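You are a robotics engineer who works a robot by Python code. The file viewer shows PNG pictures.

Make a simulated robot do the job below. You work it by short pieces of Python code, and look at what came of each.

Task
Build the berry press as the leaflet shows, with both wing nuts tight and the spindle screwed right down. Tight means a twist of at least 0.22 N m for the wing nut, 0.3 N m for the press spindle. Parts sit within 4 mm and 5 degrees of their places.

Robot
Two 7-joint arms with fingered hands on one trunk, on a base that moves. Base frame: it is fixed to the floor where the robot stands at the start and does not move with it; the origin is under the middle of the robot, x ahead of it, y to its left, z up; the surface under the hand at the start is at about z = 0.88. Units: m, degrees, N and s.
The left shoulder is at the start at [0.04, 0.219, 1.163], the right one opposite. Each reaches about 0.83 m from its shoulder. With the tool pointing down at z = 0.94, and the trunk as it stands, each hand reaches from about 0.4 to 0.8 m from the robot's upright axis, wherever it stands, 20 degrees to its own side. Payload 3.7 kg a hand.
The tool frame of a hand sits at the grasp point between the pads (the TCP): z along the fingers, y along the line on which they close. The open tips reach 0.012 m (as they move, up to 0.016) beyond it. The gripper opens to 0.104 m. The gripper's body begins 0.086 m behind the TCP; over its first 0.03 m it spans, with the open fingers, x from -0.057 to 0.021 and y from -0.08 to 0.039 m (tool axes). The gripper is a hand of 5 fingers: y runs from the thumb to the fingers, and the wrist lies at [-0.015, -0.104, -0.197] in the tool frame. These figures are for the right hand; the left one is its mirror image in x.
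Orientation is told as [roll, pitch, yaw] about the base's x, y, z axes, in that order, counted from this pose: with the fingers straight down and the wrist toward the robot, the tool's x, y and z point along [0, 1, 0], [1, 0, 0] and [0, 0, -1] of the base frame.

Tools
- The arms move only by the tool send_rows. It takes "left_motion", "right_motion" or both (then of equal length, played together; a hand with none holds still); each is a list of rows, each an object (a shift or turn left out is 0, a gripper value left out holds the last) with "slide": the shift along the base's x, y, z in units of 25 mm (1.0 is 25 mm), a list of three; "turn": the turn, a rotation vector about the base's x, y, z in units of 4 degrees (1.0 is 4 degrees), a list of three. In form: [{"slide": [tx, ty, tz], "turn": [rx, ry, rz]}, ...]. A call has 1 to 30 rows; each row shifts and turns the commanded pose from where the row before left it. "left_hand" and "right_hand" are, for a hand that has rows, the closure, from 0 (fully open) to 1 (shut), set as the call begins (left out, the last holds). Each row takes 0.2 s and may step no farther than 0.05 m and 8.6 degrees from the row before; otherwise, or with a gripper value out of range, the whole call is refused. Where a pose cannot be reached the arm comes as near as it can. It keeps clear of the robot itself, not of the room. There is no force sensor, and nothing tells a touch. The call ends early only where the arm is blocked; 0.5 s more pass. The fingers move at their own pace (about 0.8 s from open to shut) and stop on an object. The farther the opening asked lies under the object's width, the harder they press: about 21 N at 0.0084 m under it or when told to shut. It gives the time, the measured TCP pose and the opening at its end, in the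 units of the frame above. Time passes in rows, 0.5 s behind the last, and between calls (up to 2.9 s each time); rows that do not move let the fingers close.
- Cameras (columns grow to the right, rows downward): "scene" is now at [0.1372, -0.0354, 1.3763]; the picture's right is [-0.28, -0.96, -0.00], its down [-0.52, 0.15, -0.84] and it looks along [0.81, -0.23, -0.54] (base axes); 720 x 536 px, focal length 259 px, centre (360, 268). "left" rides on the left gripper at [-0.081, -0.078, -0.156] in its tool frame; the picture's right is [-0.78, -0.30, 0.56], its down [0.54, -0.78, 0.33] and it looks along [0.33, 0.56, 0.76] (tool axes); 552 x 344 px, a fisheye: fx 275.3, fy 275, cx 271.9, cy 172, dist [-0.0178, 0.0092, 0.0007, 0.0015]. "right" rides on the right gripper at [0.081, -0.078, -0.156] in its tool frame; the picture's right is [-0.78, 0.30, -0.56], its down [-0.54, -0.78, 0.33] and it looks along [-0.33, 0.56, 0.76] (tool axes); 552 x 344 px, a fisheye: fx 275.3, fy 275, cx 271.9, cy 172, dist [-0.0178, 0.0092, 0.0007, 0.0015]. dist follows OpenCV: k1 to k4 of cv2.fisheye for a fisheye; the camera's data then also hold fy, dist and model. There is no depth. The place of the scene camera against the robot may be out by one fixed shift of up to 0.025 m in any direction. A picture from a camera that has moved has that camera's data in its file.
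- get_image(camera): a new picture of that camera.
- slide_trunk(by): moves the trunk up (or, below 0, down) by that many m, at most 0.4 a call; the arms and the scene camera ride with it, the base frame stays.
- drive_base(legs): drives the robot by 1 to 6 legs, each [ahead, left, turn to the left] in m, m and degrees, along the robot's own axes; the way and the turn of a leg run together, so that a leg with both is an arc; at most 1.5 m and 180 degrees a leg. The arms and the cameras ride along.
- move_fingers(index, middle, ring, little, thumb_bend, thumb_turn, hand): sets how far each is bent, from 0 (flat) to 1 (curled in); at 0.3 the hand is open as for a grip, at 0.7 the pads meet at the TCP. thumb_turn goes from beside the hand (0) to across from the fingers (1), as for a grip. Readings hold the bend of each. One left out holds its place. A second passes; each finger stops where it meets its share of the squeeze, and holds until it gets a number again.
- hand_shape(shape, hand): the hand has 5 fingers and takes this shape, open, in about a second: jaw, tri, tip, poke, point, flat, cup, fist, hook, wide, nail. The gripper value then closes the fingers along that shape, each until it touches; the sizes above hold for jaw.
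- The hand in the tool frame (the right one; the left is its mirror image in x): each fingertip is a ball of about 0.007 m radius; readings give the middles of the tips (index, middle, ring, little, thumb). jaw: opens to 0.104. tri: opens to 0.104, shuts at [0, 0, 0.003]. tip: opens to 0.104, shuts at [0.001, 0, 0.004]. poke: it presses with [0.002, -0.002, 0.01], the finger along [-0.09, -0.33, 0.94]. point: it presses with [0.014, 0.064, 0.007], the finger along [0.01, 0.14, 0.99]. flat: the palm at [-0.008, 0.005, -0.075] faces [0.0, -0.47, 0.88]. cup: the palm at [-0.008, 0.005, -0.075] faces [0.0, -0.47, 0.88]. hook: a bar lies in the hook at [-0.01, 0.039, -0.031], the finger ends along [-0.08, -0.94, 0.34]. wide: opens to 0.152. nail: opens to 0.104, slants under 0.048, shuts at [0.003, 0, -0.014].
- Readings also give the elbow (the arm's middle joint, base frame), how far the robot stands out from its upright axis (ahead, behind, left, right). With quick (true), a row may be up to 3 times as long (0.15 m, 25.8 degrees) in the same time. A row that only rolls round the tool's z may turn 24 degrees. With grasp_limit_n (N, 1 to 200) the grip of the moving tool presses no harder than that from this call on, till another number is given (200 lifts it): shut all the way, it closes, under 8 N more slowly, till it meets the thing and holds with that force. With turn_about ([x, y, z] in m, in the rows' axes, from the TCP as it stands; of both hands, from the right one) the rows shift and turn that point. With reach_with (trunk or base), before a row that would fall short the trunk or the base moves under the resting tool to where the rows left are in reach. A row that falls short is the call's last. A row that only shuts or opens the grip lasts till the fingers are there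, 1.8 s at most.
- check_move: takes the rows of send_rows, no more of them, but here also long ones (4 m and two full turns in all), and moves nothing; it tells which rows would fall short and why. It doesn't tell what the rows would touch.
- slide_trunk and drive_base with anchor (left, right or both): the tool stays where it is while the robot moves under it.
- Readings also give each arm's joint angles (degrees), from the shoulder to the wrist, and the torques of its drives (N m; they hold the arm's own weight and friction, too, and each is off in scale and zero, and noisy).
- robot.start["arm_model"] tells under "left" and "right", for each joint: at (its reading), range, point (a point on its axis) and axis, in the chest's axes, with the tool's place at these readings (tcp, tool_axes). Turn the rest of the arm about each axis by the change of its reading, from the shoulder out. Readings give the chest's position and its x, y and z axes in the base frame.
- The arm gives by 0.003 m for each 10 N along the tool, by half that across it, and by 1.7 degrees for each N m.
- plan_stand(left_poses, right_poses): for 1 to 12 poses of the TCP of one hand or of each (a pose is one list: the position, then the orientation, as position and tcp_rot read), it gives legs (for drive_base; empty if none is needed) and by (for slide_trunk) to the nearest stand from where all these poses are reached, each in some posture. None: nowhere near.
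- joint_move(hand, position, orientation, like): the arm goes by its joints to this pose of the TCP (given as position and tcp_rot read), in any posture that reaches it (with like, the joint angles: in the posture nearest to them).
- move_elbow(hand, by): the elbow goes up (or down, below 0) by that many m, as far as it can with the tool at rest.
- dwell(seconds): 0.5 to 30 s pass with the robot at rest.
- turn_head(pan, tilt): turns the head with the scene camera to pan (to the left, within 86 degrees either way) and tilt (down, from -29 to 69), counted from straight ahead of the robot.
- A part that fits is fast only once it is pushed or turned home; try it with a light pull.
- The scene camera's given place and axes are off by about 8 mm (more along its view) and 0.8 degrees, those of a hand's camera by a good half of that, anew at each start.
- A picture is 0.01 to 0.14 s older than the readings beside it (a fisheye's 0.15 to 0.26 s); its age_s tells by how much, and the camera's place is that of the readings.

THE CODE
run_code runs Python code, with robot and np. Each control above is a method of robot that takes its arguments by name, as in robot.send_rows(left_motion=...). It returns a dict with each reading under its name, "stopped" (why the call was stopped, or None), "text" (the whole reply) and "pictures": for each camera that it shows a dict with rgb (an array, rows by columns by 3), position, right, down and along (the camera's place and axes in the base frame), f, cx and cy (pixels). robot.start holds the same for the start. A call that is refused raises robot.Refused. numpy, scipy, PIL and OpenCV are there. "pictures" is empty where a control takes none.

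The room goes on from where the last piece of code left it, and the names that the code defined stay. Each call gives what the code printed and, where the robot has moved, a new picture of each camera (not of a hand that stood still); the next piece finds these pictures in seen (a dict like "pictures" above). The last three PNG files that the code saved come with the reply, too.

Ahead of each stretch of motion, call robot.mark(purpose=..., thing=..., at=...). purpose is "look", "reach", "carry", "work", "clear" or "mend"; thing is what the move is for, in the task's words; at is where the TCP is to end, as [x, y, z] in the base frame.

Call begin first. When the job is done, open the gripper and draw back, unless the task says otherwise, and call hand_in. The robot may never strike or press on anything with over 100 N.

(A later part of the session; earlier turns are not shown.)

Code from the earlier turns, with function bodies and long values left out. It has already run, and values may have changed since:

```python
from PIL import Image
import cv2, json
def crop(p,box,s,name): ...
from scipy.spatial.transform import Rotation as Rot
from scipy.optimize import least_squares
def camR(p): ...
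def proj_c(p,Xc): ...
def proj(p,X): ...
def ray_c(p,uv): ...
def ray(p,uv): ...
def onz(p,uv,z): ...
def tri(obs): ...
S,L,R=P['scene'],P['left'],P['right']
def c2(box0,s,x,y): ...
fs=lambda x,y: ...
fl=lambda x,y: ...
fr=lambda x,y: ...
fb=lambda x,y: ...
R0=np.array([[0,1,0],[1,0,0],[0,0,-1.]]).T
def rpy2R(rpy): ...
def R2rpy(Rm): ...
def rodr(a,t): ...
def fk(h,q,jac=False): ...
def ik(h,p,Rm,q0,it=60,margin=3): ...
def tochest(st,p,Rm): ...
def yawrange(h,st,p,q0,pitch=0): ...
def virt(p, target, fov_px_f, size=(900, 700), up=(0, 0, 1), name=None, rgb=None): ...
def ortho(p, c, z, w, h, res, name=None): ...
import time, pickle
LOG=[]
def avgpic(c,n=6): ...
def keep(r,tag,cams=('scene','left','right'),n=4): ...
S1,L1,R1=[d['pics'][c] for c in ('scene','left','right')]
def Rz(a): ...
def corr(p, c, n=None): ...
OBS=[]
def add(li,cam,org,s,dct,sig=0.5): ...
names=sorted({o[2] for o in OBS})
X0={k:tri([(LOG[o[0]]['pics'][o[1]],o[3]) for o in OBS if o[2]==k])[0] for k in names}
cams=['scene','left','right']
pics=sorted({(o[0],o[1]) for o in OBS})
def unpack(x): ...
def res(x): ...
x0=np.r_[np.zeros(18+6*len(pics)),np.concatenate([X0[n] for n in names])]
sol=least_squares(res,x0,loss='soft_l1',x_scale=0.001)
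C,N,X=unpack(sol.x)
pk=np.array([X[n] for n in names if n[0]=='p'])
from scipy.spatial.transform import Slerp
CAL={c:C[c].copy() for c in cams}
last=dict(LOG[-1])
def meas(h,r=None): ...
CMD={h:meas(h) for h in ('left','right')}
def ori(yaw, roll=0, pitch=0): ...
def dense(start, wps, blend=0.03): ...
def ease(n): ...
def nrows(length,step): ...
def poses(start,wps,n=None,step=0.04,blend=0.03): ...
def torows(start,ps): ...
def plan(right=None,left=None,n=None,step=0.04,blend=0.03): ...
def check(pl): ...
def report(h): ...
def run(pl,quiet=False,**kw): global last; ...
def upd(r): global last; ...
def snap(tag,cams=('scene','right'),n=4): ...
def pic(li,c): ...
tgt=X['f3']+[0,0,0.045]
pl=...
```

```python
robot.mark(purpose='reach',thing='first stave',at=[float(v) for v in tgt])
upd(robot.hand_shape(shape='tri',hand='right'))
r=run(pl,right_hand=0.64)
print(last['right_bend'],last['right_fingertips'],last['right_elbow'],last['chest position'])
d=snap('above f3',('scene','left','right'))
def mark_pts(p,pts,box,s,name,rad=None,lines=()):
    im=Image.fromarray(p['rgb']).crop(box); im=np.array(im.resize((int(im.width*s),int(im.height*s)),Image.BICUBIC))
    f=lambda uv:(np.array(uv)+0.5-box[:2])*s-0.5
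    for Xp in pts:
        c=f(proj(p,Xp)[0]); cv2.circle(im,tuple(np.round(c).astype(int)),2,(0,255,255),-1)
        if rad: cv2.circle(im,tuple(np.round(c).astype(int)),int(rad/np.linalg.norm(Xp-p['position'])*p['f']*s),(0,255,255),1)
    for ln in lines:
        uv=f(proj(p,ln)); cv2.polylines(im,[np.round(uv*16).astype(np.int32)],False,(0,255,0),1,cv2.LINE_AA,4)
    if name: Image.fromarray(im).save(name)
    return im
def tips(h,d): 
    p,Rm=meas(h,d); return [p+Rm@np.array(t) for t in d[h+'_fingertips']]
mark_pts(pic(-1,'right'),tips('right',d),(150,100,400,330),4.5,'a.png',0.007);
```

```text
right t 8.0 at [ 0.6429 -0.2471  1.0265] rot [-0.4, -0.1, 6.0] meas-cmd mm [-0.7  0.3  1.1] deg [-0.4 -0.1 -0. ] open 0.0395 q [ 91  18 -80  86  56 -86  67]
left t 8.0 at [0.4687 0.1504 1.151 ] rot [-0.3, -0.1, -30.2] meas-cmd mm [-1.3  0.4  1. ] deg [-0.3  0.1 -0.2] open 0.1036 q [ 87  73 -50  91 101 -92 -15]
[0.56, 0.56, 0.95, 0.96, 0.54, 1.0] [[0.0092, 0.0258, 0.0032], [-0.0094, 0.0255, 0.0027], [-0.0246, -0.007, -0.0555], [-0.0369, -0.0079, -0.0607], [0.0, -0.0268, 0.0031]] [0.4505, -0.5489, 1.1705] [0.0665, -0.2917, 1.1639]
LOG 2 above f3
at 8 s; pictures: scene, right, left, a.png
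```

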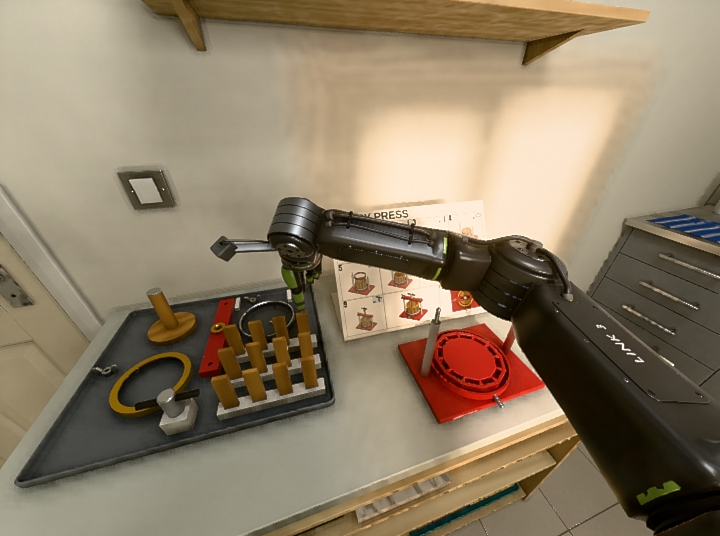

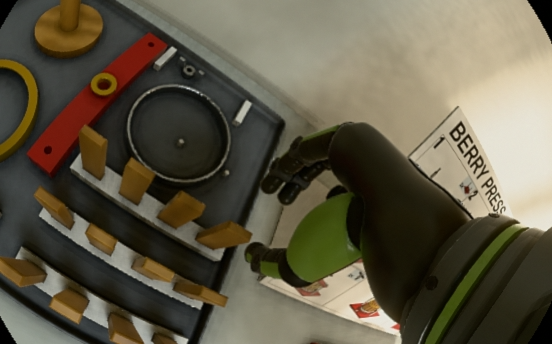

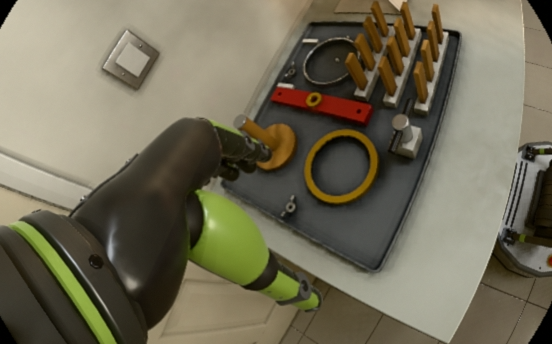

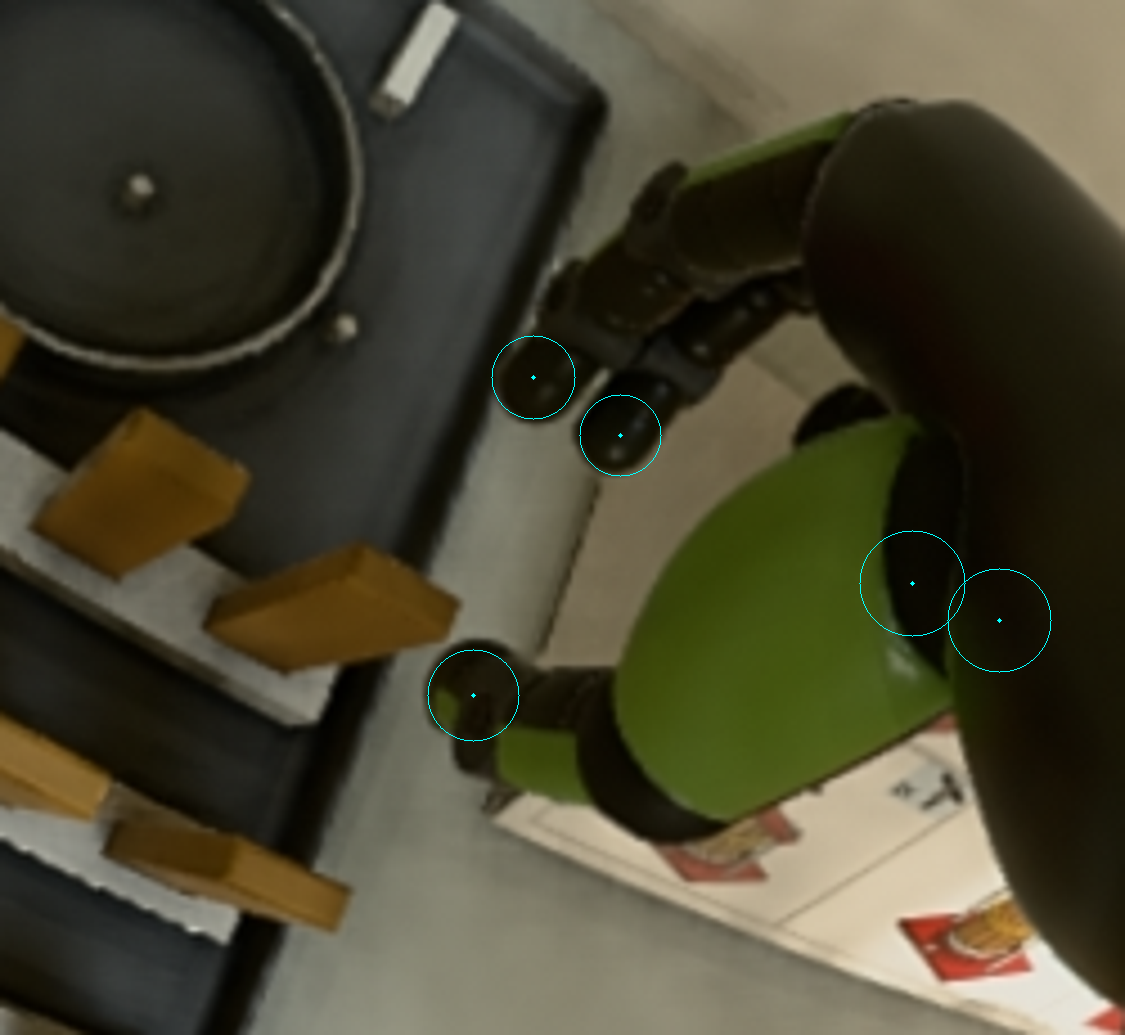

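```python
from scipy.ndimage import map_coordinates, gaussian_filter1d
def samp(img,uv):
    return np.stack([map_coordinates(img[...,k],[uv[...,1],uv[...,0]],order=3 if False else 1,mode='nearest') for k in range(3)],-1)
def find_edges(p,P3,T3,out3,win=2.0,side=1.8,minc=12):
    # P3 points, T3 tangents, out3 a step toward the outside; gives target px, normal, colours inside / outside, contrast
    img=p['rgb'].astype(np.float32)
    uv=proj(p,P3); t=proj(p,P3+T3*1e-4)-uv; t/=np.linalg.norm(t,axis=1)[:,None]+1e-12
    nn=np.c_[-t[:,1],t[:,0]]; sg=np.sign(np.sum((proj(p,P3+out3*1e-4)-uv)*nn,1)); nn*=sg[:,None]
    s=np.arange(-win-2.5,win+2.51,0.125)
    prof=np.mean([samp(img,uv[:,None]+s[None,:,None]*nn[:,None]+a*t[:,None]) for a in (-0.7,0,0.7)],0)
    g=np.linalg.norm(gaussian_filter1d(prof,4.5,axis=1,order=1),axis=2)*8
    m=np.abs(s)<=win; gi=np.where(m[None],g,-1); i=gi.argmax(1); ar=np.arange(len(uv))
    ok=(g[ar,i]>=g[ar,i-1])&(g[ar,i]>=g[ar,i+1])
    dd=(g[ar,i-1]-g[ar,i+1])/(2*(g[ar,i-1]-2*g[ar,i]+g[ar,i+1])-1e-9)
    off=s[i]+np.clip(dd,-1,1)*0.125; k=int(side*8)
    cin=prof[ar,i-k]; cout=prof[ar,i+k]
    Hh,W=img.shape[:2]
    ok&=(g[ar,i]>minc*0.5)&(uv[:,0]>4)&(uv[:,0]<W-5)&(uv[:,1]>4)&(uv[:,1]<Hh-5)&(cout.sum(1)>3)
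    return uv+off[:,None]*nn,nn,cin,cout,ok
def wood(c):
    r,g,b=c[...,0]+1e-6,c[...,1],c[...,2]; return (r>45)&(g/r>0.5)&(g/r<0.85)&(b/r<0.5)
def red(c):
    r,g,b=c[...,0]+1e-6,c[...,1],c[...,2]; return (r>70)&(g/r<0.42)
def box_sil(cam,c,Rm,half,zlo=-1,sp=0.003,top=True,bottom=False):
    # silhouette samples of a box in unit coordinates (u in -1..1), tangent, outward
    cl=Rm.T@(cam-c); U=[];T=[];O=[]
    for ax in range(3):
        a,b=[k for k in range(3) if k!=ax]
        for sa in (-1,1):
            for sb in (-1,1):
                va=sa*cl[a]>half[a]; vb=sb*cl[b]>half[b]
                if va==vb: continue
                if ax!=2 and ((sb==1 and not top) or (sb==-1 and not bottom)): continue
                lo=zlo if ax==2 else -1; mg=0.0018/half[ax]
                n=max(2,int((1-lo)*half[ax]/(sp if ax==2 else sp/2)))
                for w in np.linspace(lo+mg,1-mg,n):
                    u=np.zeros(3);u[ax]=w;u[a]=sa;u[b]=sb; t=np.zeros(3);t[ax]=1; o=np.zeros(3);o[a]=sa;o[b]=sb
                    U.append(u);T.append(t);O.append(o)
    return np.array(U),np.array(T),np.array(O)
def hits_box(cam,Pn,c,Rm,half):
    o=Rm.T@(cam-c); dd=(Pn-cam)@Rm+1e-12
    t1=(-half-o)/dd; t2=(half-o)/dd
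    tn=np.minimum(t1,t2).max(1); tf=np.maximum(t1,t2).min(1); return (tn<tf)&(tn<0.999)&(tf>0)
# model: racks (x,y of n0, yaw, pitch, row pitch, width, thickness, top z) and press (x,y,yaw,radius,width,thickness,top z)
MR=np.array([0.5106,-0.1171,5.85,0.048,0.0596,0.024,0.008,0.9805]); MP=np.array([0.5259,-0.5848,7.4,0.058,0.025,0.009,0.9114])
def rack_top(nm,M=None):
    M=MR if M is None else M
    return np.array([M[0],M[1],M[7]])+Rz(M[2])@np.array(['nmf'.index(nm[0])*M[4],-int(nm[1])*M[3],0])
HV=0.04
def rack_pts(nm,U,M): return rack_top(nm,M)-[0,0,HV]+(U*[M[6]/2,M[5]/2,HV])@Rz(M[2]).T
def pocket(a,M=None):
    M=MP if M is None else M
    return np.array([M[0],M[1],M[6]])+Rz(M[2]+a)@np.array([M[3],0,0])
def pocket_pts(a,U,M): return pocket(a,M)+(U*[M[5]/2,M[4]/2,0])@Rz(M[2]+a).T
ALLST=[a+str(i) for a in 'nmf' for i in range(4)]; ALLPK=list(range(-150,181,30))
def obs_racks(p,there,win=2.0):
    out=[]; Rm=Rz(MR[2]); half=np.array([MR[6]/2,MR[5]/2,HV])
    for nm in there:
        c=rack_top(nm)-[0,0,HV]
        if (c-p['position'])@p['along']<0.05: continue
        U,T,O=box_sil(p['position'],c,Rm,half,sp=0.005); P3=rack_pts(nm,U,MR)
        tg,nn,ci,co,ok=find_edges(p,P3,T@Rm.T,O@Rm.T,win)
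        ok&=wood(ci)&~wood(co)
        for o in there:
            if o!=nm: ok&=~hits_box(p['position'],P3,rack_top(o)-[0,0,HV],Rm,half+0.002)
        if ok.sum()>2: out.append(('r',nm,U[ok],tg[ok],nn[ok]))
    return out
def obs_pockets(p,free,win=1.5):
    out=[]
    U=np.array([[s,w,0] for s in (-1,1) for w in np.linspace(-0.7,0.7,7)]+[[w,s,0] for s in (-1,1) for w in (-0.3,0.3)])
    T=np.array([[0,1,0]]*14+[[1,0,0]]*4,float); O=np.array([[s,0,0] for s in (-1,1) for w in range(7)]+[[0,s,0] for s in (-1,1) for w in range(2)],float)
    for a in free:
        Rm=Rz(MP[2]+a); P3=pocket_pts(a,U,MP)
        if (P3[0]-p['position'])@p['along']<0.05: continue
        tg,nn,ci,co,ok=find_edges(p,P3,T@Rm.T,O@Rm.T,win,side=1.4)
        ok&=red(co)&(ci[:,0]<0.8*co[:,0])&(ci[:,1]<0.4*ci[:,0]+6)
        if ok.sum()>2: out.append(('p',a,U[ok],tg[ok],nn[ok]))
    return out
VIEWS={}  # (log, cam) -> (staves in the racks, free pockets)
for li in (0,1,2):
    for c in cams: VIEWS[(li,c)]=(list(ALLST),list(ALLPK) if c!='left' else [])
NOISE={}
def picn(li,c): return corr(LOG[li]['pics'][c],CAL[c],NOISE.get((li,c)))
TIPOBS=[(2,'right',np.array(LOG[2]['right_fingertips'][i]),c2((150,100),4.5,*xy)) for i,xy in ((0,(533,381)),(1,(618,435)),(4,(471,688)))]
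def ba(iters=2,win=2.0,verbose=True,keys=None):
    global MR,MP
    keys=keys or list(VIEWS)
    for it in range(iters):
        E={k:obs_racks(picn(*k),VIEWS[k][0],win)+obs_pockets(picn(*k),VIEWS[k][1],min(win,1.5)) for k in keys}
        def rs(x,detail=False):
            Cc={c:x[6*i:6*i+6] for i,c in enumerate(cams)}; mr=x[18:26]; mp=x[26:33]; out=[]; det={}
            for j,k in enumerate(keys):
                n=x[33+6*j:39+6*j]; q=corr(LOG[k[0]]['pics'][k[1]],Cc[k[1]],n)
                if E[k]:
                    P3=np.concatenate([(rack_pts(e[1],e[2],mr) if e[0]=='r' else pocket_pts(e[1],e[2],mp)) for e in E[k]])
                    rr=np.sum((proj(q,P3)-np.concatenate([e[3] for e in E[k]]))*np.concatenate([e[4] for e in E[k]]),1)
                    det[k]=(len(rr),round(float(np.median(np.abs(rr))),2))
                    out.append(np.sign(rr)*np.sqrt(np.log1p((rr/0.5)**2))*0.6)
                out.append(n/np.r_[[0.0006]*3,[0.002 if k[1]!='scene' else 0.003]*3])
            for c in cams: out.append(Cc[c]/(np.r_[[0.012]*3,[0.009]*3] if c=='scene' else np.r_[[0.003]*3,[0.005]*3]))
            for li,c,t,uv in TIPOBS:
                pp,Rm=meas(c,LOG[li]); out.append((proj(corr(LOG[li]['pics'][c],Cc[c]),pp+Rm@t)[0]-uv)/1.0)
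            return det if detail else np.concatenate(out)
        x0=np.concatenate([CAL[c] for c in cams]+[MR,MP]+[NOISE.get(k,np.zeros(6)) for k in keys])
        xs=np.full(len(x0),1e-3); xs[20]=xs[28]=0.1
        s=least_squares(rs,x0,x_scale=xs,max_nfev=8); x=s.x
        for i,c in enumerate(cams): CAL[c]=x[6*i:6*i+6].copy()
        MR=x[18:26].copy(); MP=x[26:33].copy()
        for j,k in enumerate(keys): NOISE[k]=x[33+6*j:39+6*j].copy()
    sd=np.sqrt(np.diag(np.linalg.inv(s.jac.T@s.jac)))
    for i,c in enumerate(cams): print(c,CAL[c][:3]*1000,np.degrees(CAL[c][3:]),'sd',np.round(sd[6*i:6*i+3]*1000,1))
    print('MR',MR,'\nMP',MP,'sd',np.round(sd[26:33]*1000,2))
    if verbose:
        det=rs(x,True)
        for k in keys: print(k,det.get(k),np.round(NOISE[k][:3]*1000,2),np.round(np.degrees(NOISE[k][3:]),2))
t0=time.time(); ba(3,2.5); print(time.time()-t0)
def box_lines(c,Rm,half):
    out=[]
    for ax in range(3):
        a,b=[k for k in range(3) if k!=ax]
        for sa in (-1,1):
            for sb in (-1,1):
                U=np.zeros((6,3));U[:,ax]=np.linspace(-1,1,6);U[:,a]=sa;U[:,b]=sb; out.append(c+(U*half)@Rm.T)
    return out
lines=sum([box_lines(rack_top(n)-[0,0,HV],Rz(MR[2]),np.array([MR[6]/2,MR[5]/2,HV])) for n in ALLST],[])
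mark_pts(picn(2,'right'),[],(0,110,270,344),4.5,'a.png',lines=lines);
```

```text
scene [-5.2635 10.5402 10.7318] [-0.2439  0.2689  0.1314] sd [1.3 1.6 1.6]
left [-2.1716  0.0153 -0.0485] [-0.2106  0.4556 -0.0506] sd [1.3 1.  1.4]
right [ 2.0103  0.8476 -4.4722] [-0.2795 -0.1506 -0.4658] sd [0.5 0.6 1.7]
MR [ 0.5065 -0.1181  6.1219  0.0478  0.0599  0.024   0.0089  0.9804] 
MP [ 0.5234 -0.5856  7.5435  0.0573  0.0247  0.0095  0.9149] sd [  1.18   0.98 172.55   0.16   0.29   0.16   1.76]
(0, 'scene') (435, 0.19) [0.24 0.06 0.  ] [-0.05  0.03 -0.04]
(0, 'left') (385, 0.18) [ 0.56 -0.12 -0.16] [0.02 0.11 0.01]
(0, 'right') (514, 0.13) [ 0.01  0.39 -0.26] [-0.08 -0.02 -0.04]
(1, 'scene') (583, 0.13) [-0.15  0.01  0.05] [0.02 0.02 0.04]
(1, 'left') (381, 0.17) [-0.17  0.04 -0.29] [-0.01  0.06  0.01]
(1, 'right') (525, 0.14) [ 0.17 -0.19  0.16] [0.   0.02 0.04]
(2, 'scene') (587, 0.14) [-0.1  -0.05 -0.03] [ 0.   -0.02  0.02]
(2, 'left') (319, 0.19) [-0.48  0.09  0.45] [-0.04 -0.1  -0.03]
(2, 'right') (402, 0.17) [-0.36 -0.1  -0.06] [ 0.03 -0.05 -0.06]
38.50022292137146
at 8 s; pictures: a.png
```

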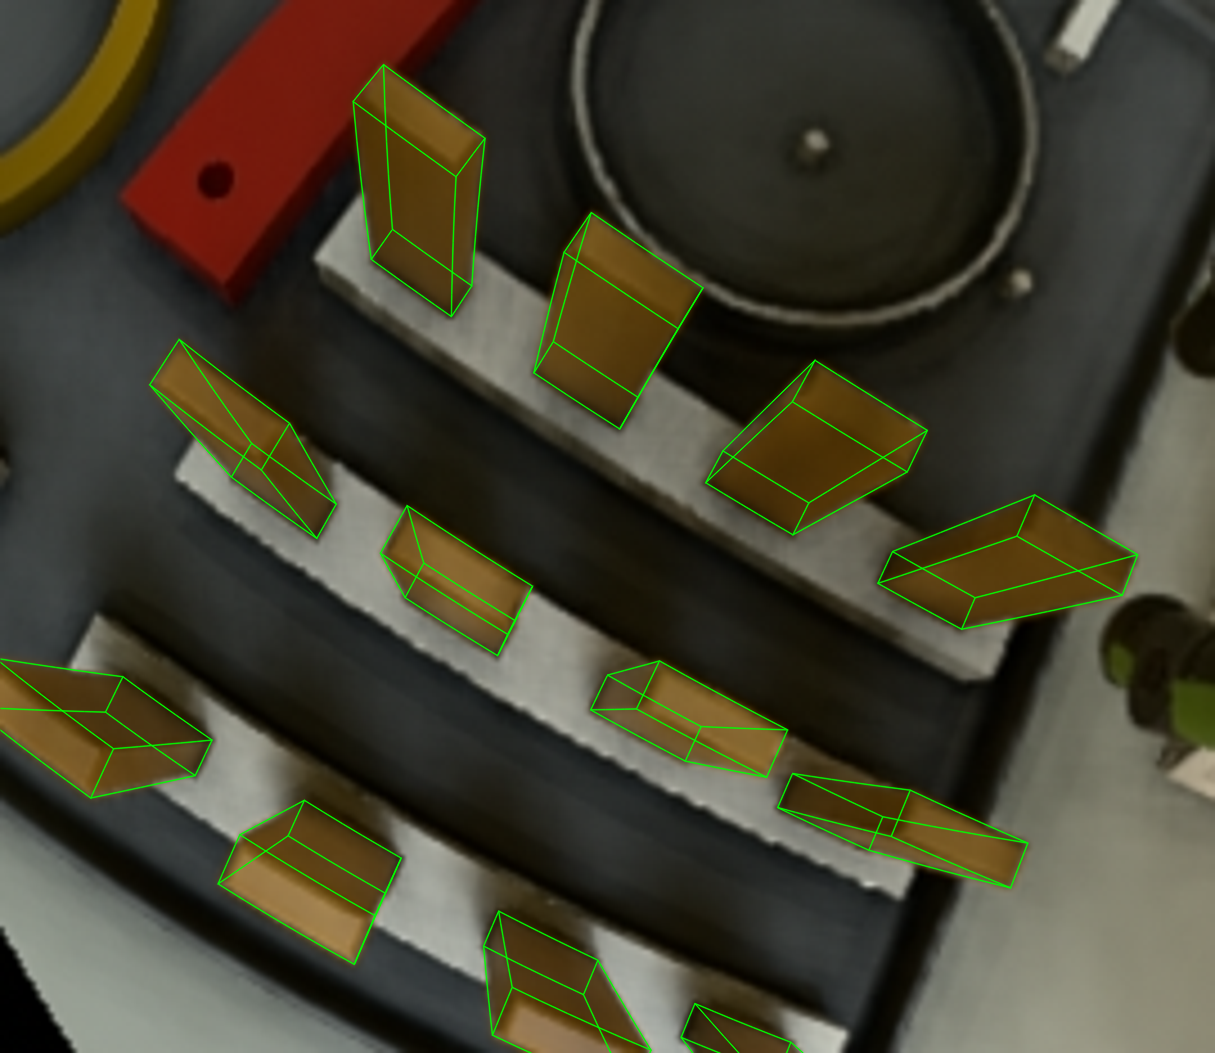

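```python
def tipview(li,h,idx,s=10,half=22,gain=2.0):
    p=dict(pic(li,h)); p['rgb']=(255*(p['rgb']/255.)**(1/gain)).astype(np.uint8); T=tips(h,LOG[li]); out=[]
    for i in idx:
        u,v=np.round(proj(p,T[i])[0]).astype(int); print(li,h,i,(u-half,v-half))
        out.append(mark_pts(p,[T[i]],(u-half,v-half,u+half,v+half),s,None,0.007))
    return np.hstack(out)
Image.fromarray(np.vstack([tipview(1,'right',(0,1,4)),tipview(2,'right',(0,1,4))])).save('a.png')
Image.fromarray(np.vstack([tipview(0,'left',(0,1,4)),tipview(2,'left',(0,1,4))])).save('b.png')
```

```text
1 right 0 (np.int64(262), np.int64(131))
1 right 1 (np.int64(277), np.int64(143))
1 right 4 (np.int64(218), np.int64(274))
2 right 0 (np.int64(246), np.int64(162))
2 right 1 (np.int64(265), np.int64(174))
2 right 4 (np.int64(233), np.int64(231))
0 left 0 (np.int64(239), np.int64(133))
0 left 1 (np.int64(223), np.int64(143))
0 left 4 (np.int64(284), np.int64(279))
2 left 0 (np.int64(237), np.int64(134))
2 left 1 (np.int64(222), np.int64(144))
2 left 4 (np.int64(282), np.int64(280))
at 8 s; pictures: a.png, b.png
```

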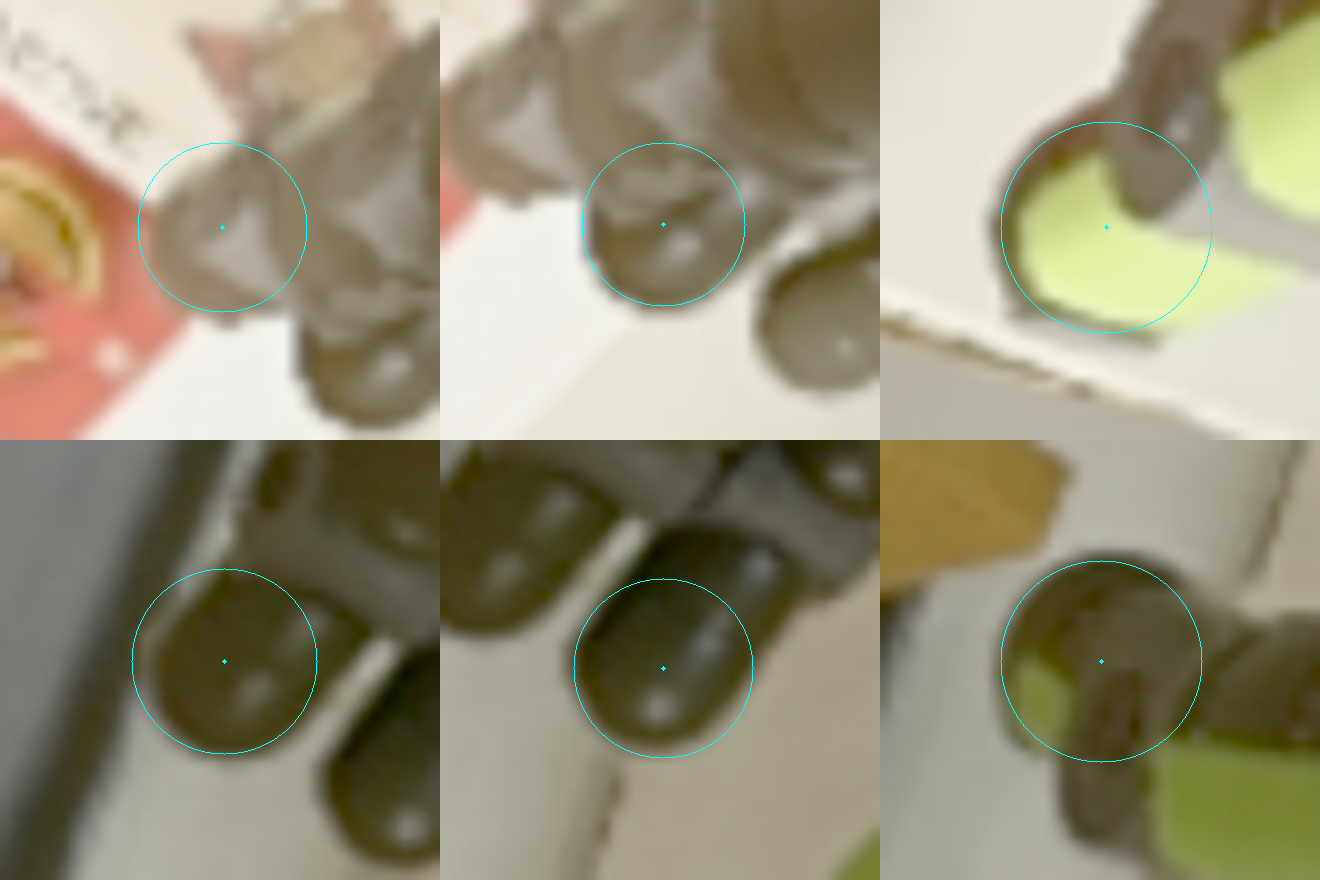

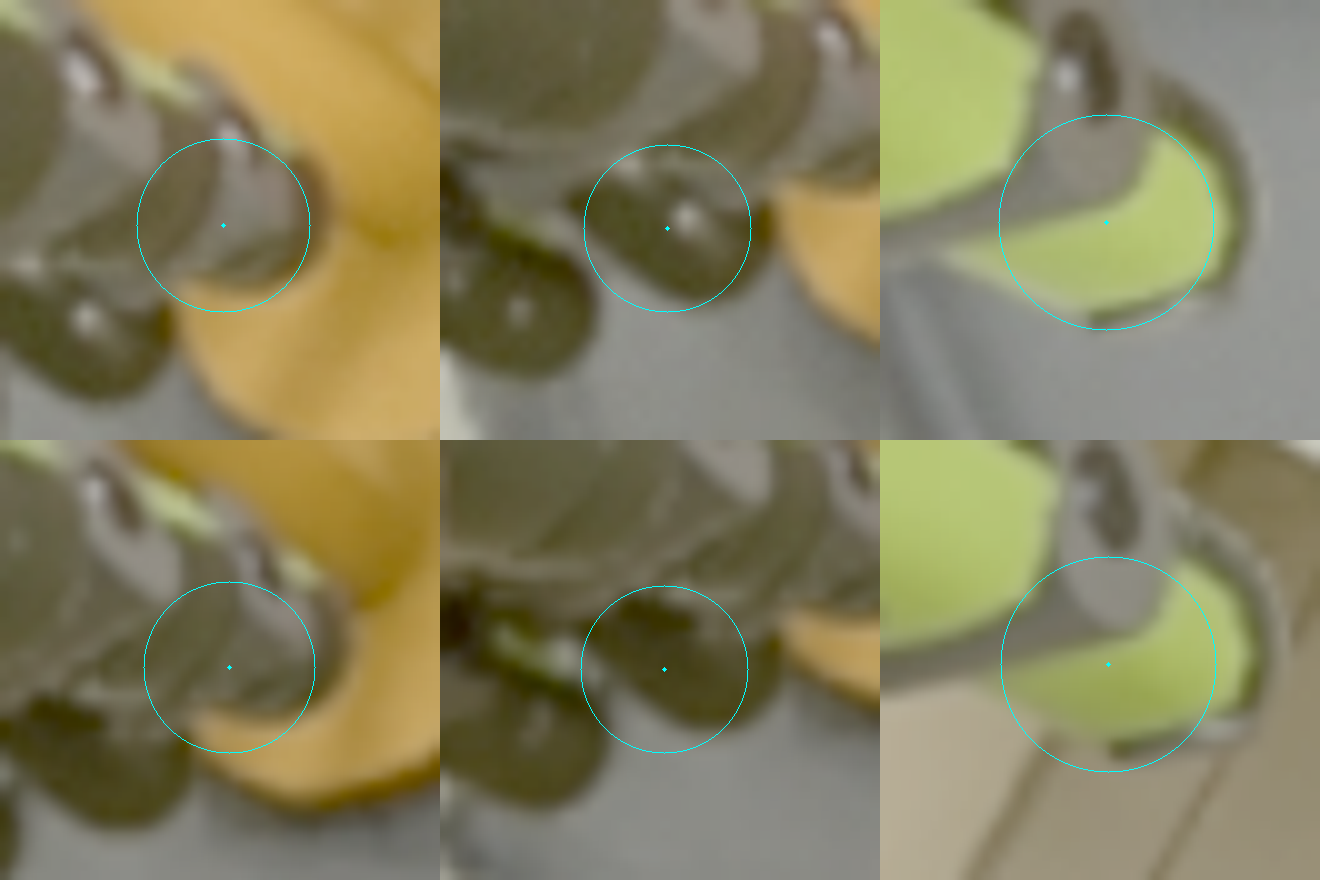

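```python
for h in ('right','left'):
    for li in range(3):
        pp,Rm=meas(h,LOG[li]); q=LOG[li]['pics'][h]
        print(h,li,Rm.T@(q['position']-pp),Rm.T@q['right'],Rm.T@q['along'])
for li,h,i,org,xy in [(1,'right',0,(262,131),(233,237)),(1,'right',1,(277,143),(230,230)),(1,'right',4,(218,274),(220,222)),
   (0,'left',0,(239,133),(250,210)),(0,'left',1,(223,143),(252,222)),(0,'left',4,(284,279),(260,195)),
   (2,'left',0,(237,134),(268,198)),(2,'left',1,(222,144),(263,212)),(2,'left',4,(282,280),(288,190))]:
    TIPOBS.append((li,h,np.array(LOG[li][h+'_fingertips'][i]),c2(org,10,*xy)))
ba(1,2.0,False)
print(rack_top('f3'))
```

```text
right 0 [ 0.0826 -0.0774 -0.1552] [-0.7751  0.2949 -0.5588] [-0.3353  0.5574  0.7594]
right 1 [ 0.0819 -0.0779 -0.1544] [-0.7754  0.2971 -0.5571] [-0.3342  0.5557  0.7614]
right 2 [ 0.0815 -0.0773 -0.1549] [-0.7771  0.2943 -0.5563] [-0.3356  0.5541  0.7618]
left 0 [-0.0798 -0.0778 -0.1553] [-0.7768 -0.2946  0.5567] [0.3336 0.5573 0.7603]
left 1 [-0.0815 -0.0769 -0.1554] [-0.7751 -0.2963  0.5581] [0.3351 0.556  0.7607]
left 2 [-0.082  -0.077  -0.1553] [-0.7752 -0.2953  0.5586] [0.3369 0.5546 0.7608]
scene [-6.6997  9.7192  8.3983] [-0.2368  0.282   0.1749] sd [1.1 1.4 1. ]
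left [-4.9691  1.4228 -1.3633] [-0.1878  0.5167 -0.0162] sd [0.5 0.5 0.7]
right [ 2.0059  0.1584 -6.8196] [-0.3099 -0.1925 -0.4439] sd [0.4 0.5 0.8]
MR [ 0.5056 -0.1163  6.0774  0.0478  0.06    0.0241  0.0089  0.9822] 
MP [ 0.5223 -0.5842  7.5101  0.0573  0.0247  0.0095  0.9164] sd [  0.89   0.73 165.47   0.15   0.29   0.16   1.28]
[ 0.64   -0.2462  0.9822]
at 8 s; pictures: none, as the robot has not moved
```

```python
g=rack_top('f3')-[0,0,0.011]
robot.mark(purpose='reach',thing='first stave',at=[float(v) for v in g])
r=run(plan(right=[(g+[0,0,0.025],ori(MR[2])),(g,ori(MR[2]))],step=0.02,blend=0.01))
def grip(h,c,rows=1,**kw):
    r=run({h:[CMD[h]]*rows},quiet=True,**{h+'_hand':c},**kw); report(h); print('tips',[last[h+'_fingertips'][i] for i in (0,1,4)],'bend',last[h+'_bend']); return r
snap('around f3',('right',))
r=grip('right',1.0)
d=snap('grip f3')
lines=box_lines(rack_top('f3')-[0,0,HV],Rz(MR[2]),np.array([MR[6]/2,MR[5]/2,HV]))
a=mark_pts(pic(-2,'right'),[],(180,160,320,270),6,None,lines=lines); b=mark_pts(pic(-1,'right'),[],(180,160,320,270),6,None,lines=lines)
Image.fromarray(np.hstack([a,b])).save('a.png')
```

```text
right t 9.2 at [ 0.6399 -0.244   0.9721] rot [-0.4, 0.0, 6.0] meas-cmd mm [-0.1  2.2  0.9] deg [-0.4 -0.  -0.1] open 0.0395 q [ 85  18 -82  88  50 -83  70]
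LOG 3 around f3
right t 11.9 at [ 0.6395 -0.2445  0.9724] rot [-0.5, -0.1, 5.8] meas-cmd mm [-0.5  1.7  1.2] deg [-0.5 -0.2 -0.3] open 0.0036 q [ 85  18 -82  88  50 -84  70]
tips [[0.0088, 0.0044, 0.0036], [-0.0056, 0.0045, 0.0034], [-0.0004, -0.0151, 0.002]] bend [0.71, 0.71, 0.99, 1.0, 0.64, 1.0]
LOG 4 grip f3
at 12 s; pictures: scene, right, a.png
```

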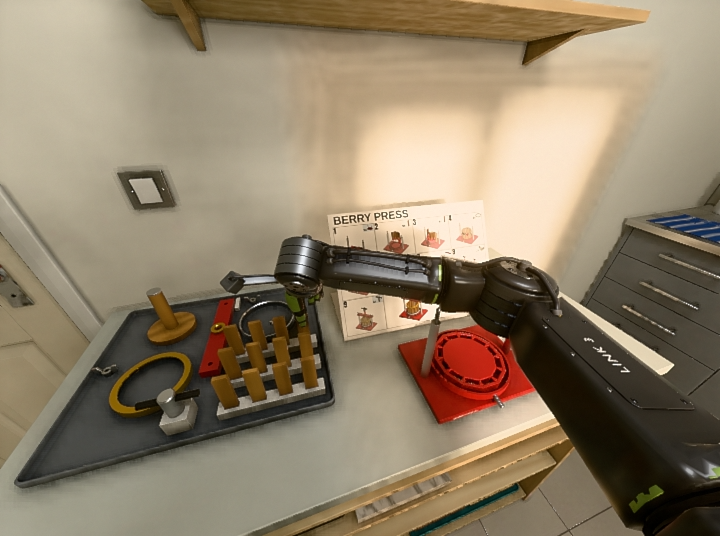

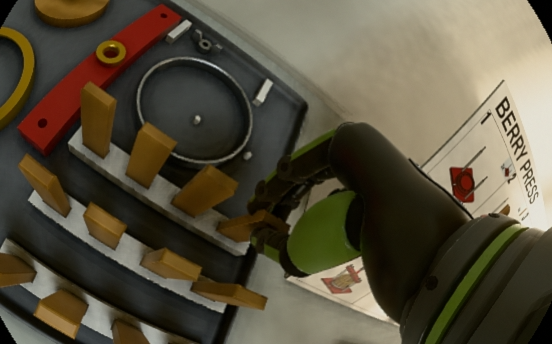

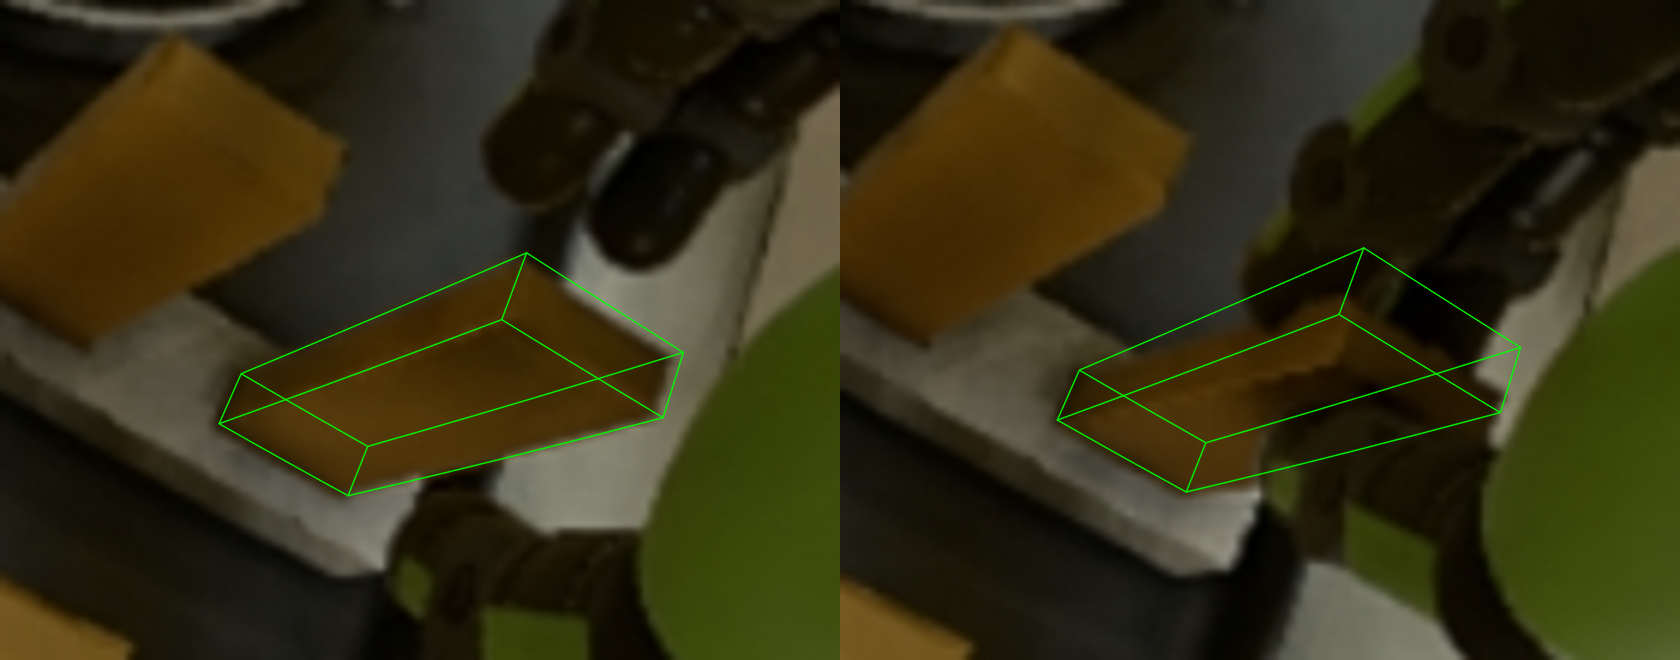

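```python
hov=pocket(0)+[0.005,0,0.113]
robot.mark(purpose='carry',thing='first stave',at=[float(v) for v in hov])
g2=g+[0.0045,0,0]
ps=[(g2+[0,0,0.001],ori(MR[2])),(g2+[0,0,0.008],ori(MR[2])),(g2+[0,0,0.022],ori(MR[2]))]
ps+=poses(ps[-1],[(g2+[0,-0.005,0.075],ori(6)),((0.61,-0.40,1.075),ori(7)),(hov+[0.003,0.03,0.035],ori(7.5)),(hov,ori(7.5))],step=0.04,blend=0.035)
pl={'right':ps}; c=check(pl)
if 'every row' in c['text']:
    r=run(pl); print('tips',[last['right_fingertips'][i] for i in (0,1,4)])
    d=snap('hover p0')
    crop(pic(-1,'right'),(130,150,330,320),6,'a.png'); crop(pic(-1,'scene'),(400,270,550,410),7,'b.png')
```

```text
16 rows: every row is in reach
right fingertips at the last pose, as now bent (base frame): [[0.586, -0.566, 1.027], [0.588, -0.581, 1.027], [0.579, -0.601, 1.091], [0.58, -0.612, 1.097], [0.569, -0.577, 1.028]]
right t 16.1 at [ 0.5834 -0.5759  1.0293] rot [-0.2, -0.2, 7.4] meas-cmd mm [-0.8  0.8 -0.1] deg [-0.2 -0.2 -0.1] open 0.0018 q [ 82  75 -68 114  71 -74  39]
tips [[0.0085, 0.0043, 0.0038], [-0.0056, 0.0045, 0.0034], [0.0014, -0.0139, 0.0018]]
LOG 5 hover p0
at 16 s; pictures: scene, right, a.png, b.png
```

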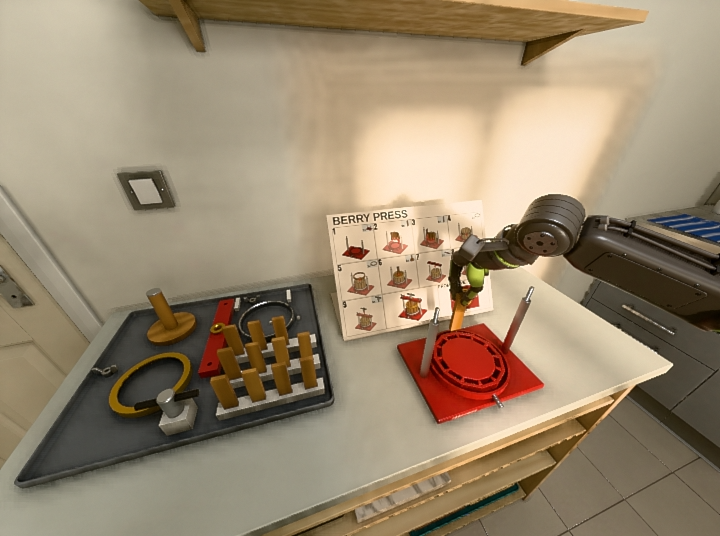

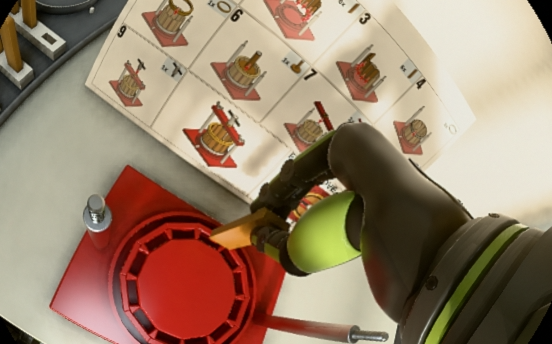

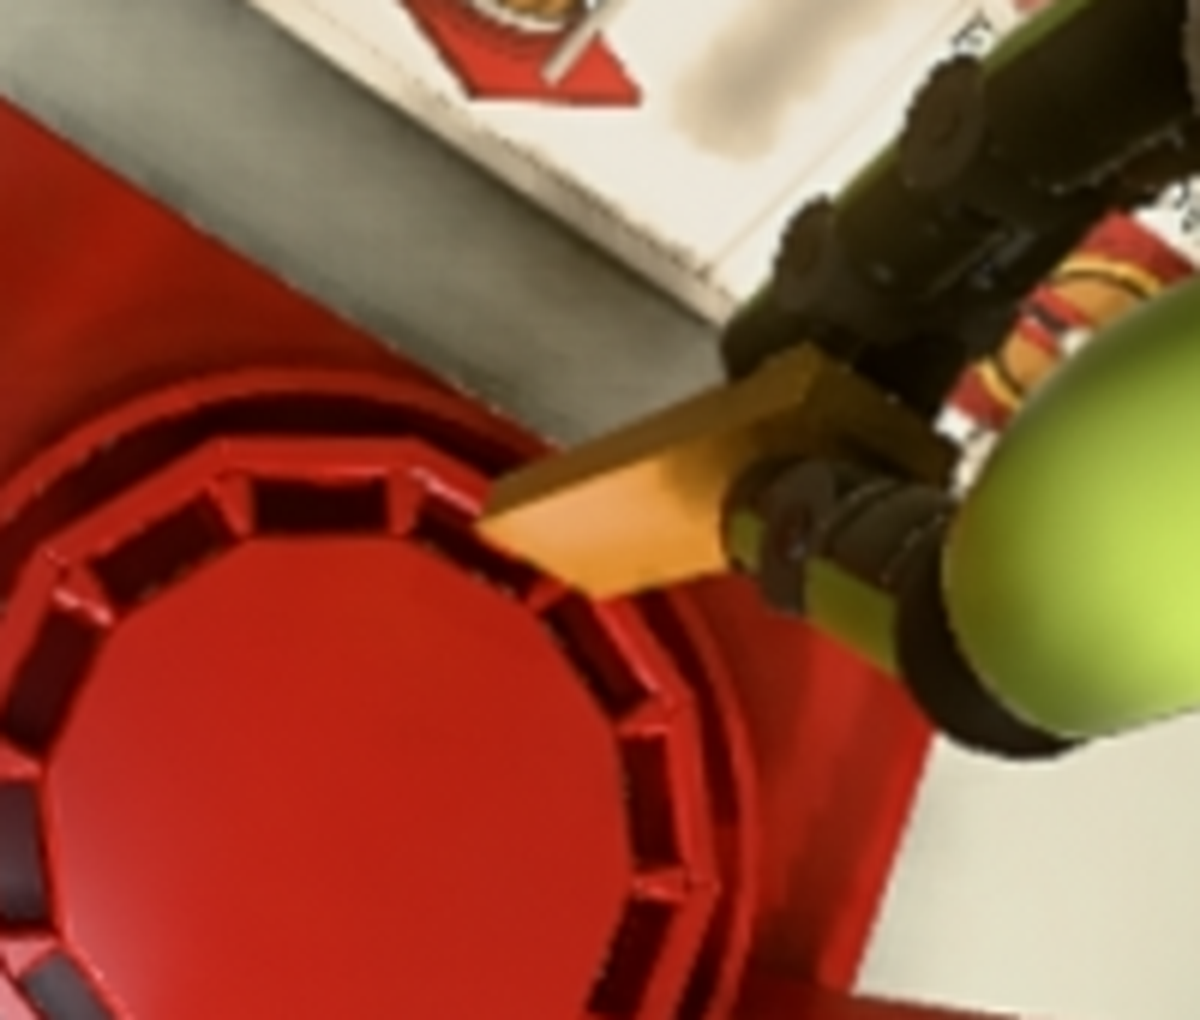

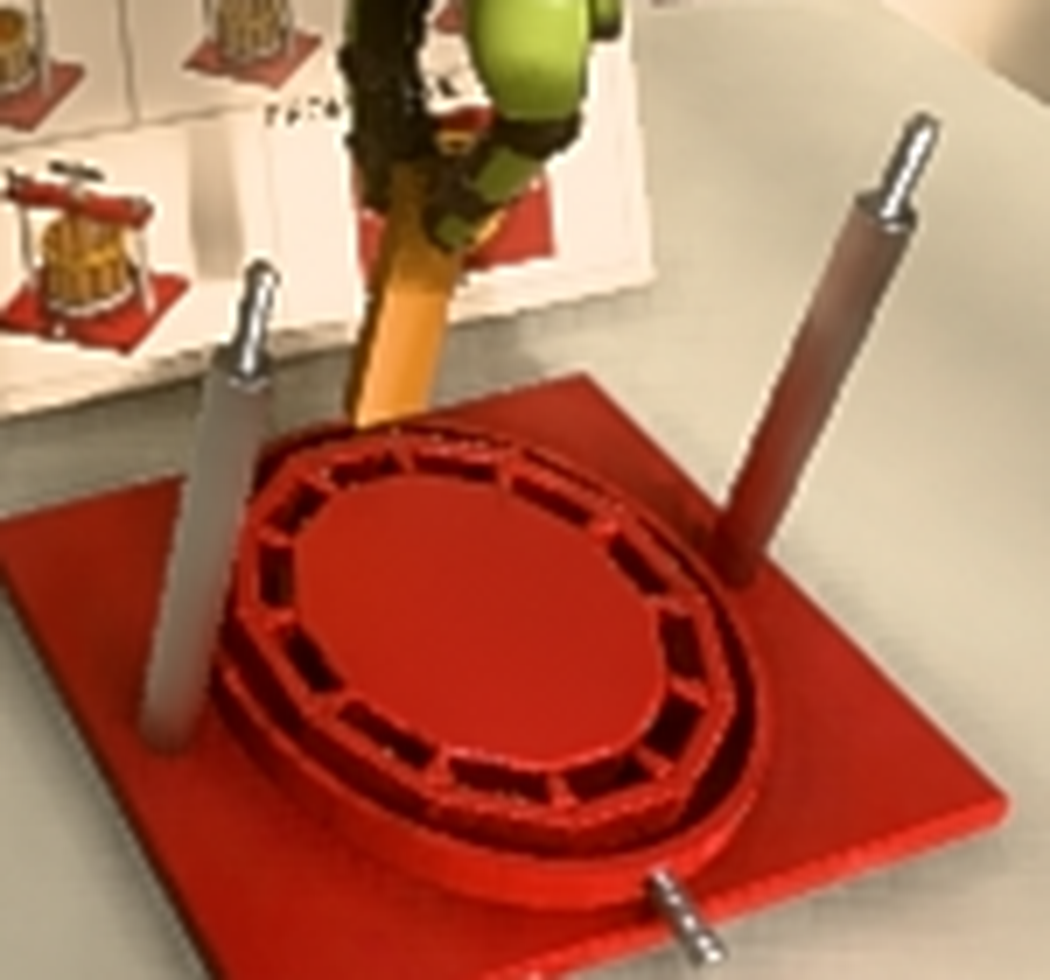

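```python
THERE=[s for s in ALLST if s!='f3']
VIEWS[(3,'right')]=(list(ALLST),[]); VIEWS[(4,'right')]=(list(THERE),[])
VIEWS[(5,'right')]=(list(THERE),[a for a in ALLPK if a not in (0,)]); VIEWS[(5,'scene')]=(list(THERE),list(ALLPK))
ba(2,2.0)
SL=0.096
def wood2(c):
    r,g,b=c[...,0]+1e-6,c[...,1],c[...,2]; return (r>30)&(g/r>0.48)&(g/r<0.86)&(b/r<0.6)&(r-b>25)
def fit_box(ps,top,Rm,half,prior=(0.003,0.003,0.002,4,4,4),fitL=False,wins=(4,3,2,1.5),test=None,others=(),sp=0.003,zlo=-1,bottom=True):
    # pose of a box, told by the middle of its top and its axes (x thick, y wide, z up)
    x=np.zeros(7); pr=np.r_[prior[:3],np.radians(prior[3:]),0.01 if fitL else 1e-6]
    def pose(x):
        R2=Rm@Rot.from_rotvec(x[3:6]).as_matrix(); h=half+[0,0,x[6]/2]; return top+Rm@x[:3]-R2[:,2]*h[2],R2,h
    for win in wins:
        c,R2,h=pose(x); E=[]
        for p in ps:
            U,T,O=box_sil(p['position'],c,R2,h,zlo=zlo,sp=sp,bottom=bottom); P3=c+(U*h)@R2.T
            tg,nn,ci,co,ok=find_edges(p,P3,T@R2.T,O@R2.T,win if p.get('model') else min(win,2.5),minc=8)
            ok&=wood2(ci)&~wood2(co) if test is None else test(ci,co)
            for o in others: ok&=~hits_box(p['position'],P3,*o)
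            E.append((p,U[ok],tg[ok],nn[ok]))
        def rs(x):
            c,R2,h=pose(x); out=[x/pr]
            for p,U,tg,nn in E:
                if len(U):
                    rr=np.sum((proj(p,c+(U*h)@R2.T)-tg)*nn,1); out.append(np.sign(rr)*np.sqrt(np.log1p((rr/max(0.5,win/4))**2)))
            return np.concatenate(out)
        s=least_squares(rs,x,x_scale=pr); x=s.x
    c,R2,h=pose(x); sd=np.sqrt(np.diag(np.linalg.inv(s.jac.T@s.jac)))
    return dict(top=c+R2[:,2]*h[2],bot=c-R2[:,2]*h[2],c=c,R=R2,half=h,n=[len(e[1]) for e in E],sd=sd,med=np.median(np.abs(s.fun[7:])))
pp,Rt=meas('right'); half=np.array([MR[6]/2,MR[5]/2,SL/2])
ps=[picn(5,'right'),picn(5,'scene')]
F=fit_box(ps,pp+Rt@[0,-0.005,-0.011],Rz(7.5),half,fitL=True)
print(F); print('in tool top',Rt.T@(F['top']-pp),'bot',Rt.T@(F['bot']-pp),'tilt',np.degrees(Rot.from_matrix(Rz(7.5).T@F['R']).as_rotvec()))
def pk_lines(): 
    U=np.array([[1,1,0],[1,-1,0],[-1,-1,0],[-1,1,0],[1,1,0.]]); return [pocket_pts(a,U,MP) for a in ALLPK]
lines=box_lines(F['c'],F['R'],F['half'])+pk_lines()
a=mark_pts(ps[0],[],(130,180,310,330),6,None,lines=lines); b=mark_pts(ps[1],[],(420,280,510,380),9,None,lines=lines)
Image.fromarray(np.hstack([a,b])).save('a.png')
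```

```text
scene [-6.7913 10.1838  8.5431] [-0.2125  0.2649  0.1484] sd [1.  1.2 0.9]
left [-4.8869  1.3771 -1.1313] [-0.2193  0.5007 -0.0256] sd [0.5 0.5 0.7]
right [ 1.9902 -0.1557 -7.26  ] [-0.3681 -0.1897 -0.5233] sd [0.4 0.4 0.7]
MR [ 0.5057 -0.1162  6.1183  0.0479  0.06    0.0241  0.0089  0.9816] 
MP [ 0.523  -0.5846  7.5302  0.0574  0.025   0.0098  0.9154] sd [  0.7    0.62 130.02   0.13   0.22   0.12   1.02]
(0, 'scene') (438, 0.18) [0.31 0.09 0.02] [-0.06  0.03 -0.03]
(0, 'left') (387, 0.17) [ 0.75 -0.24 -0.08] [ 0.02  0.11 -0.01]
(0, 'right') (525, 0.13) [-0.09  0.29 -0.03] [-0.05 -0.04 -0.02]
(1, 'scene') (586, 0.13) [-0.11 -0.    0.04] [0.02 0.02 0.03]
(1, 'left') (393, 0.17) [ 0.06 -0.3  -0.16] [ 0.03  0.08 -0.03]
(1, 'right') (555, 0.14) [ 0.26 -0.35  0.31] [0.05 0.06 0.04]
(2, 'scene') (588, 0.14) [-0.06 -0.06 -0.02] [ 0.01 -0.01  0.01]
(2, 'left') (332, 0.17) [-0.15  0.17  0.19] [-0.04 -0.02 -0.01]
(2, 'right') (405, 0.17) [-0.87 -0.36  0.53] [ 0.08 -0.05 -0.01]
(3, 'right') (395, 0.16) [ 0.66 -0.7  -1.83] [ 0.03 -0.04 -0.01]
(4, 'right') (340, 0.18) [-0.38 -0.12  0.87] [0.01 0.02 0.06]
(5, 'right') (191, 0.18) [-0.04  0.86 -0.36] [-0.14 -0.03 -0.11]
(5, 'scene') (571, 0.13) [-0.15  0.01 -0.01] [ 0.02 -0.01  0.01]
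{'top': array([ 0.5803, -0.577 ,  1.04  ]), 'bot': array([ 0.5785, -0.5783,  0.9448]), 'c': array([ 0.5794, -0.5776,  0.9924]), 'R': array([[ 0.9943, -0.1051,  0.0194],
       [ 0.1049,  0.9944,  0.0137],
       [-0.0207, -0.0116,  0.9997]]), 'half': array([0.0045, 0.012 , 0.0476]), 'n': [79, 56], 'sd': array([0.0006, 0.0007, 0.0011, 0.008 , 0.0075, 0.0111, 0.0012]), 'med': np.float64(0.412873821139869)}
in tool top [-0.0007 -0.0031 -0.0107] bot [-0.0014 -0.0055  0.0845] tilt [-0.6497  1.197  -1.472 ]
at 16 s; pictures: a.png
```

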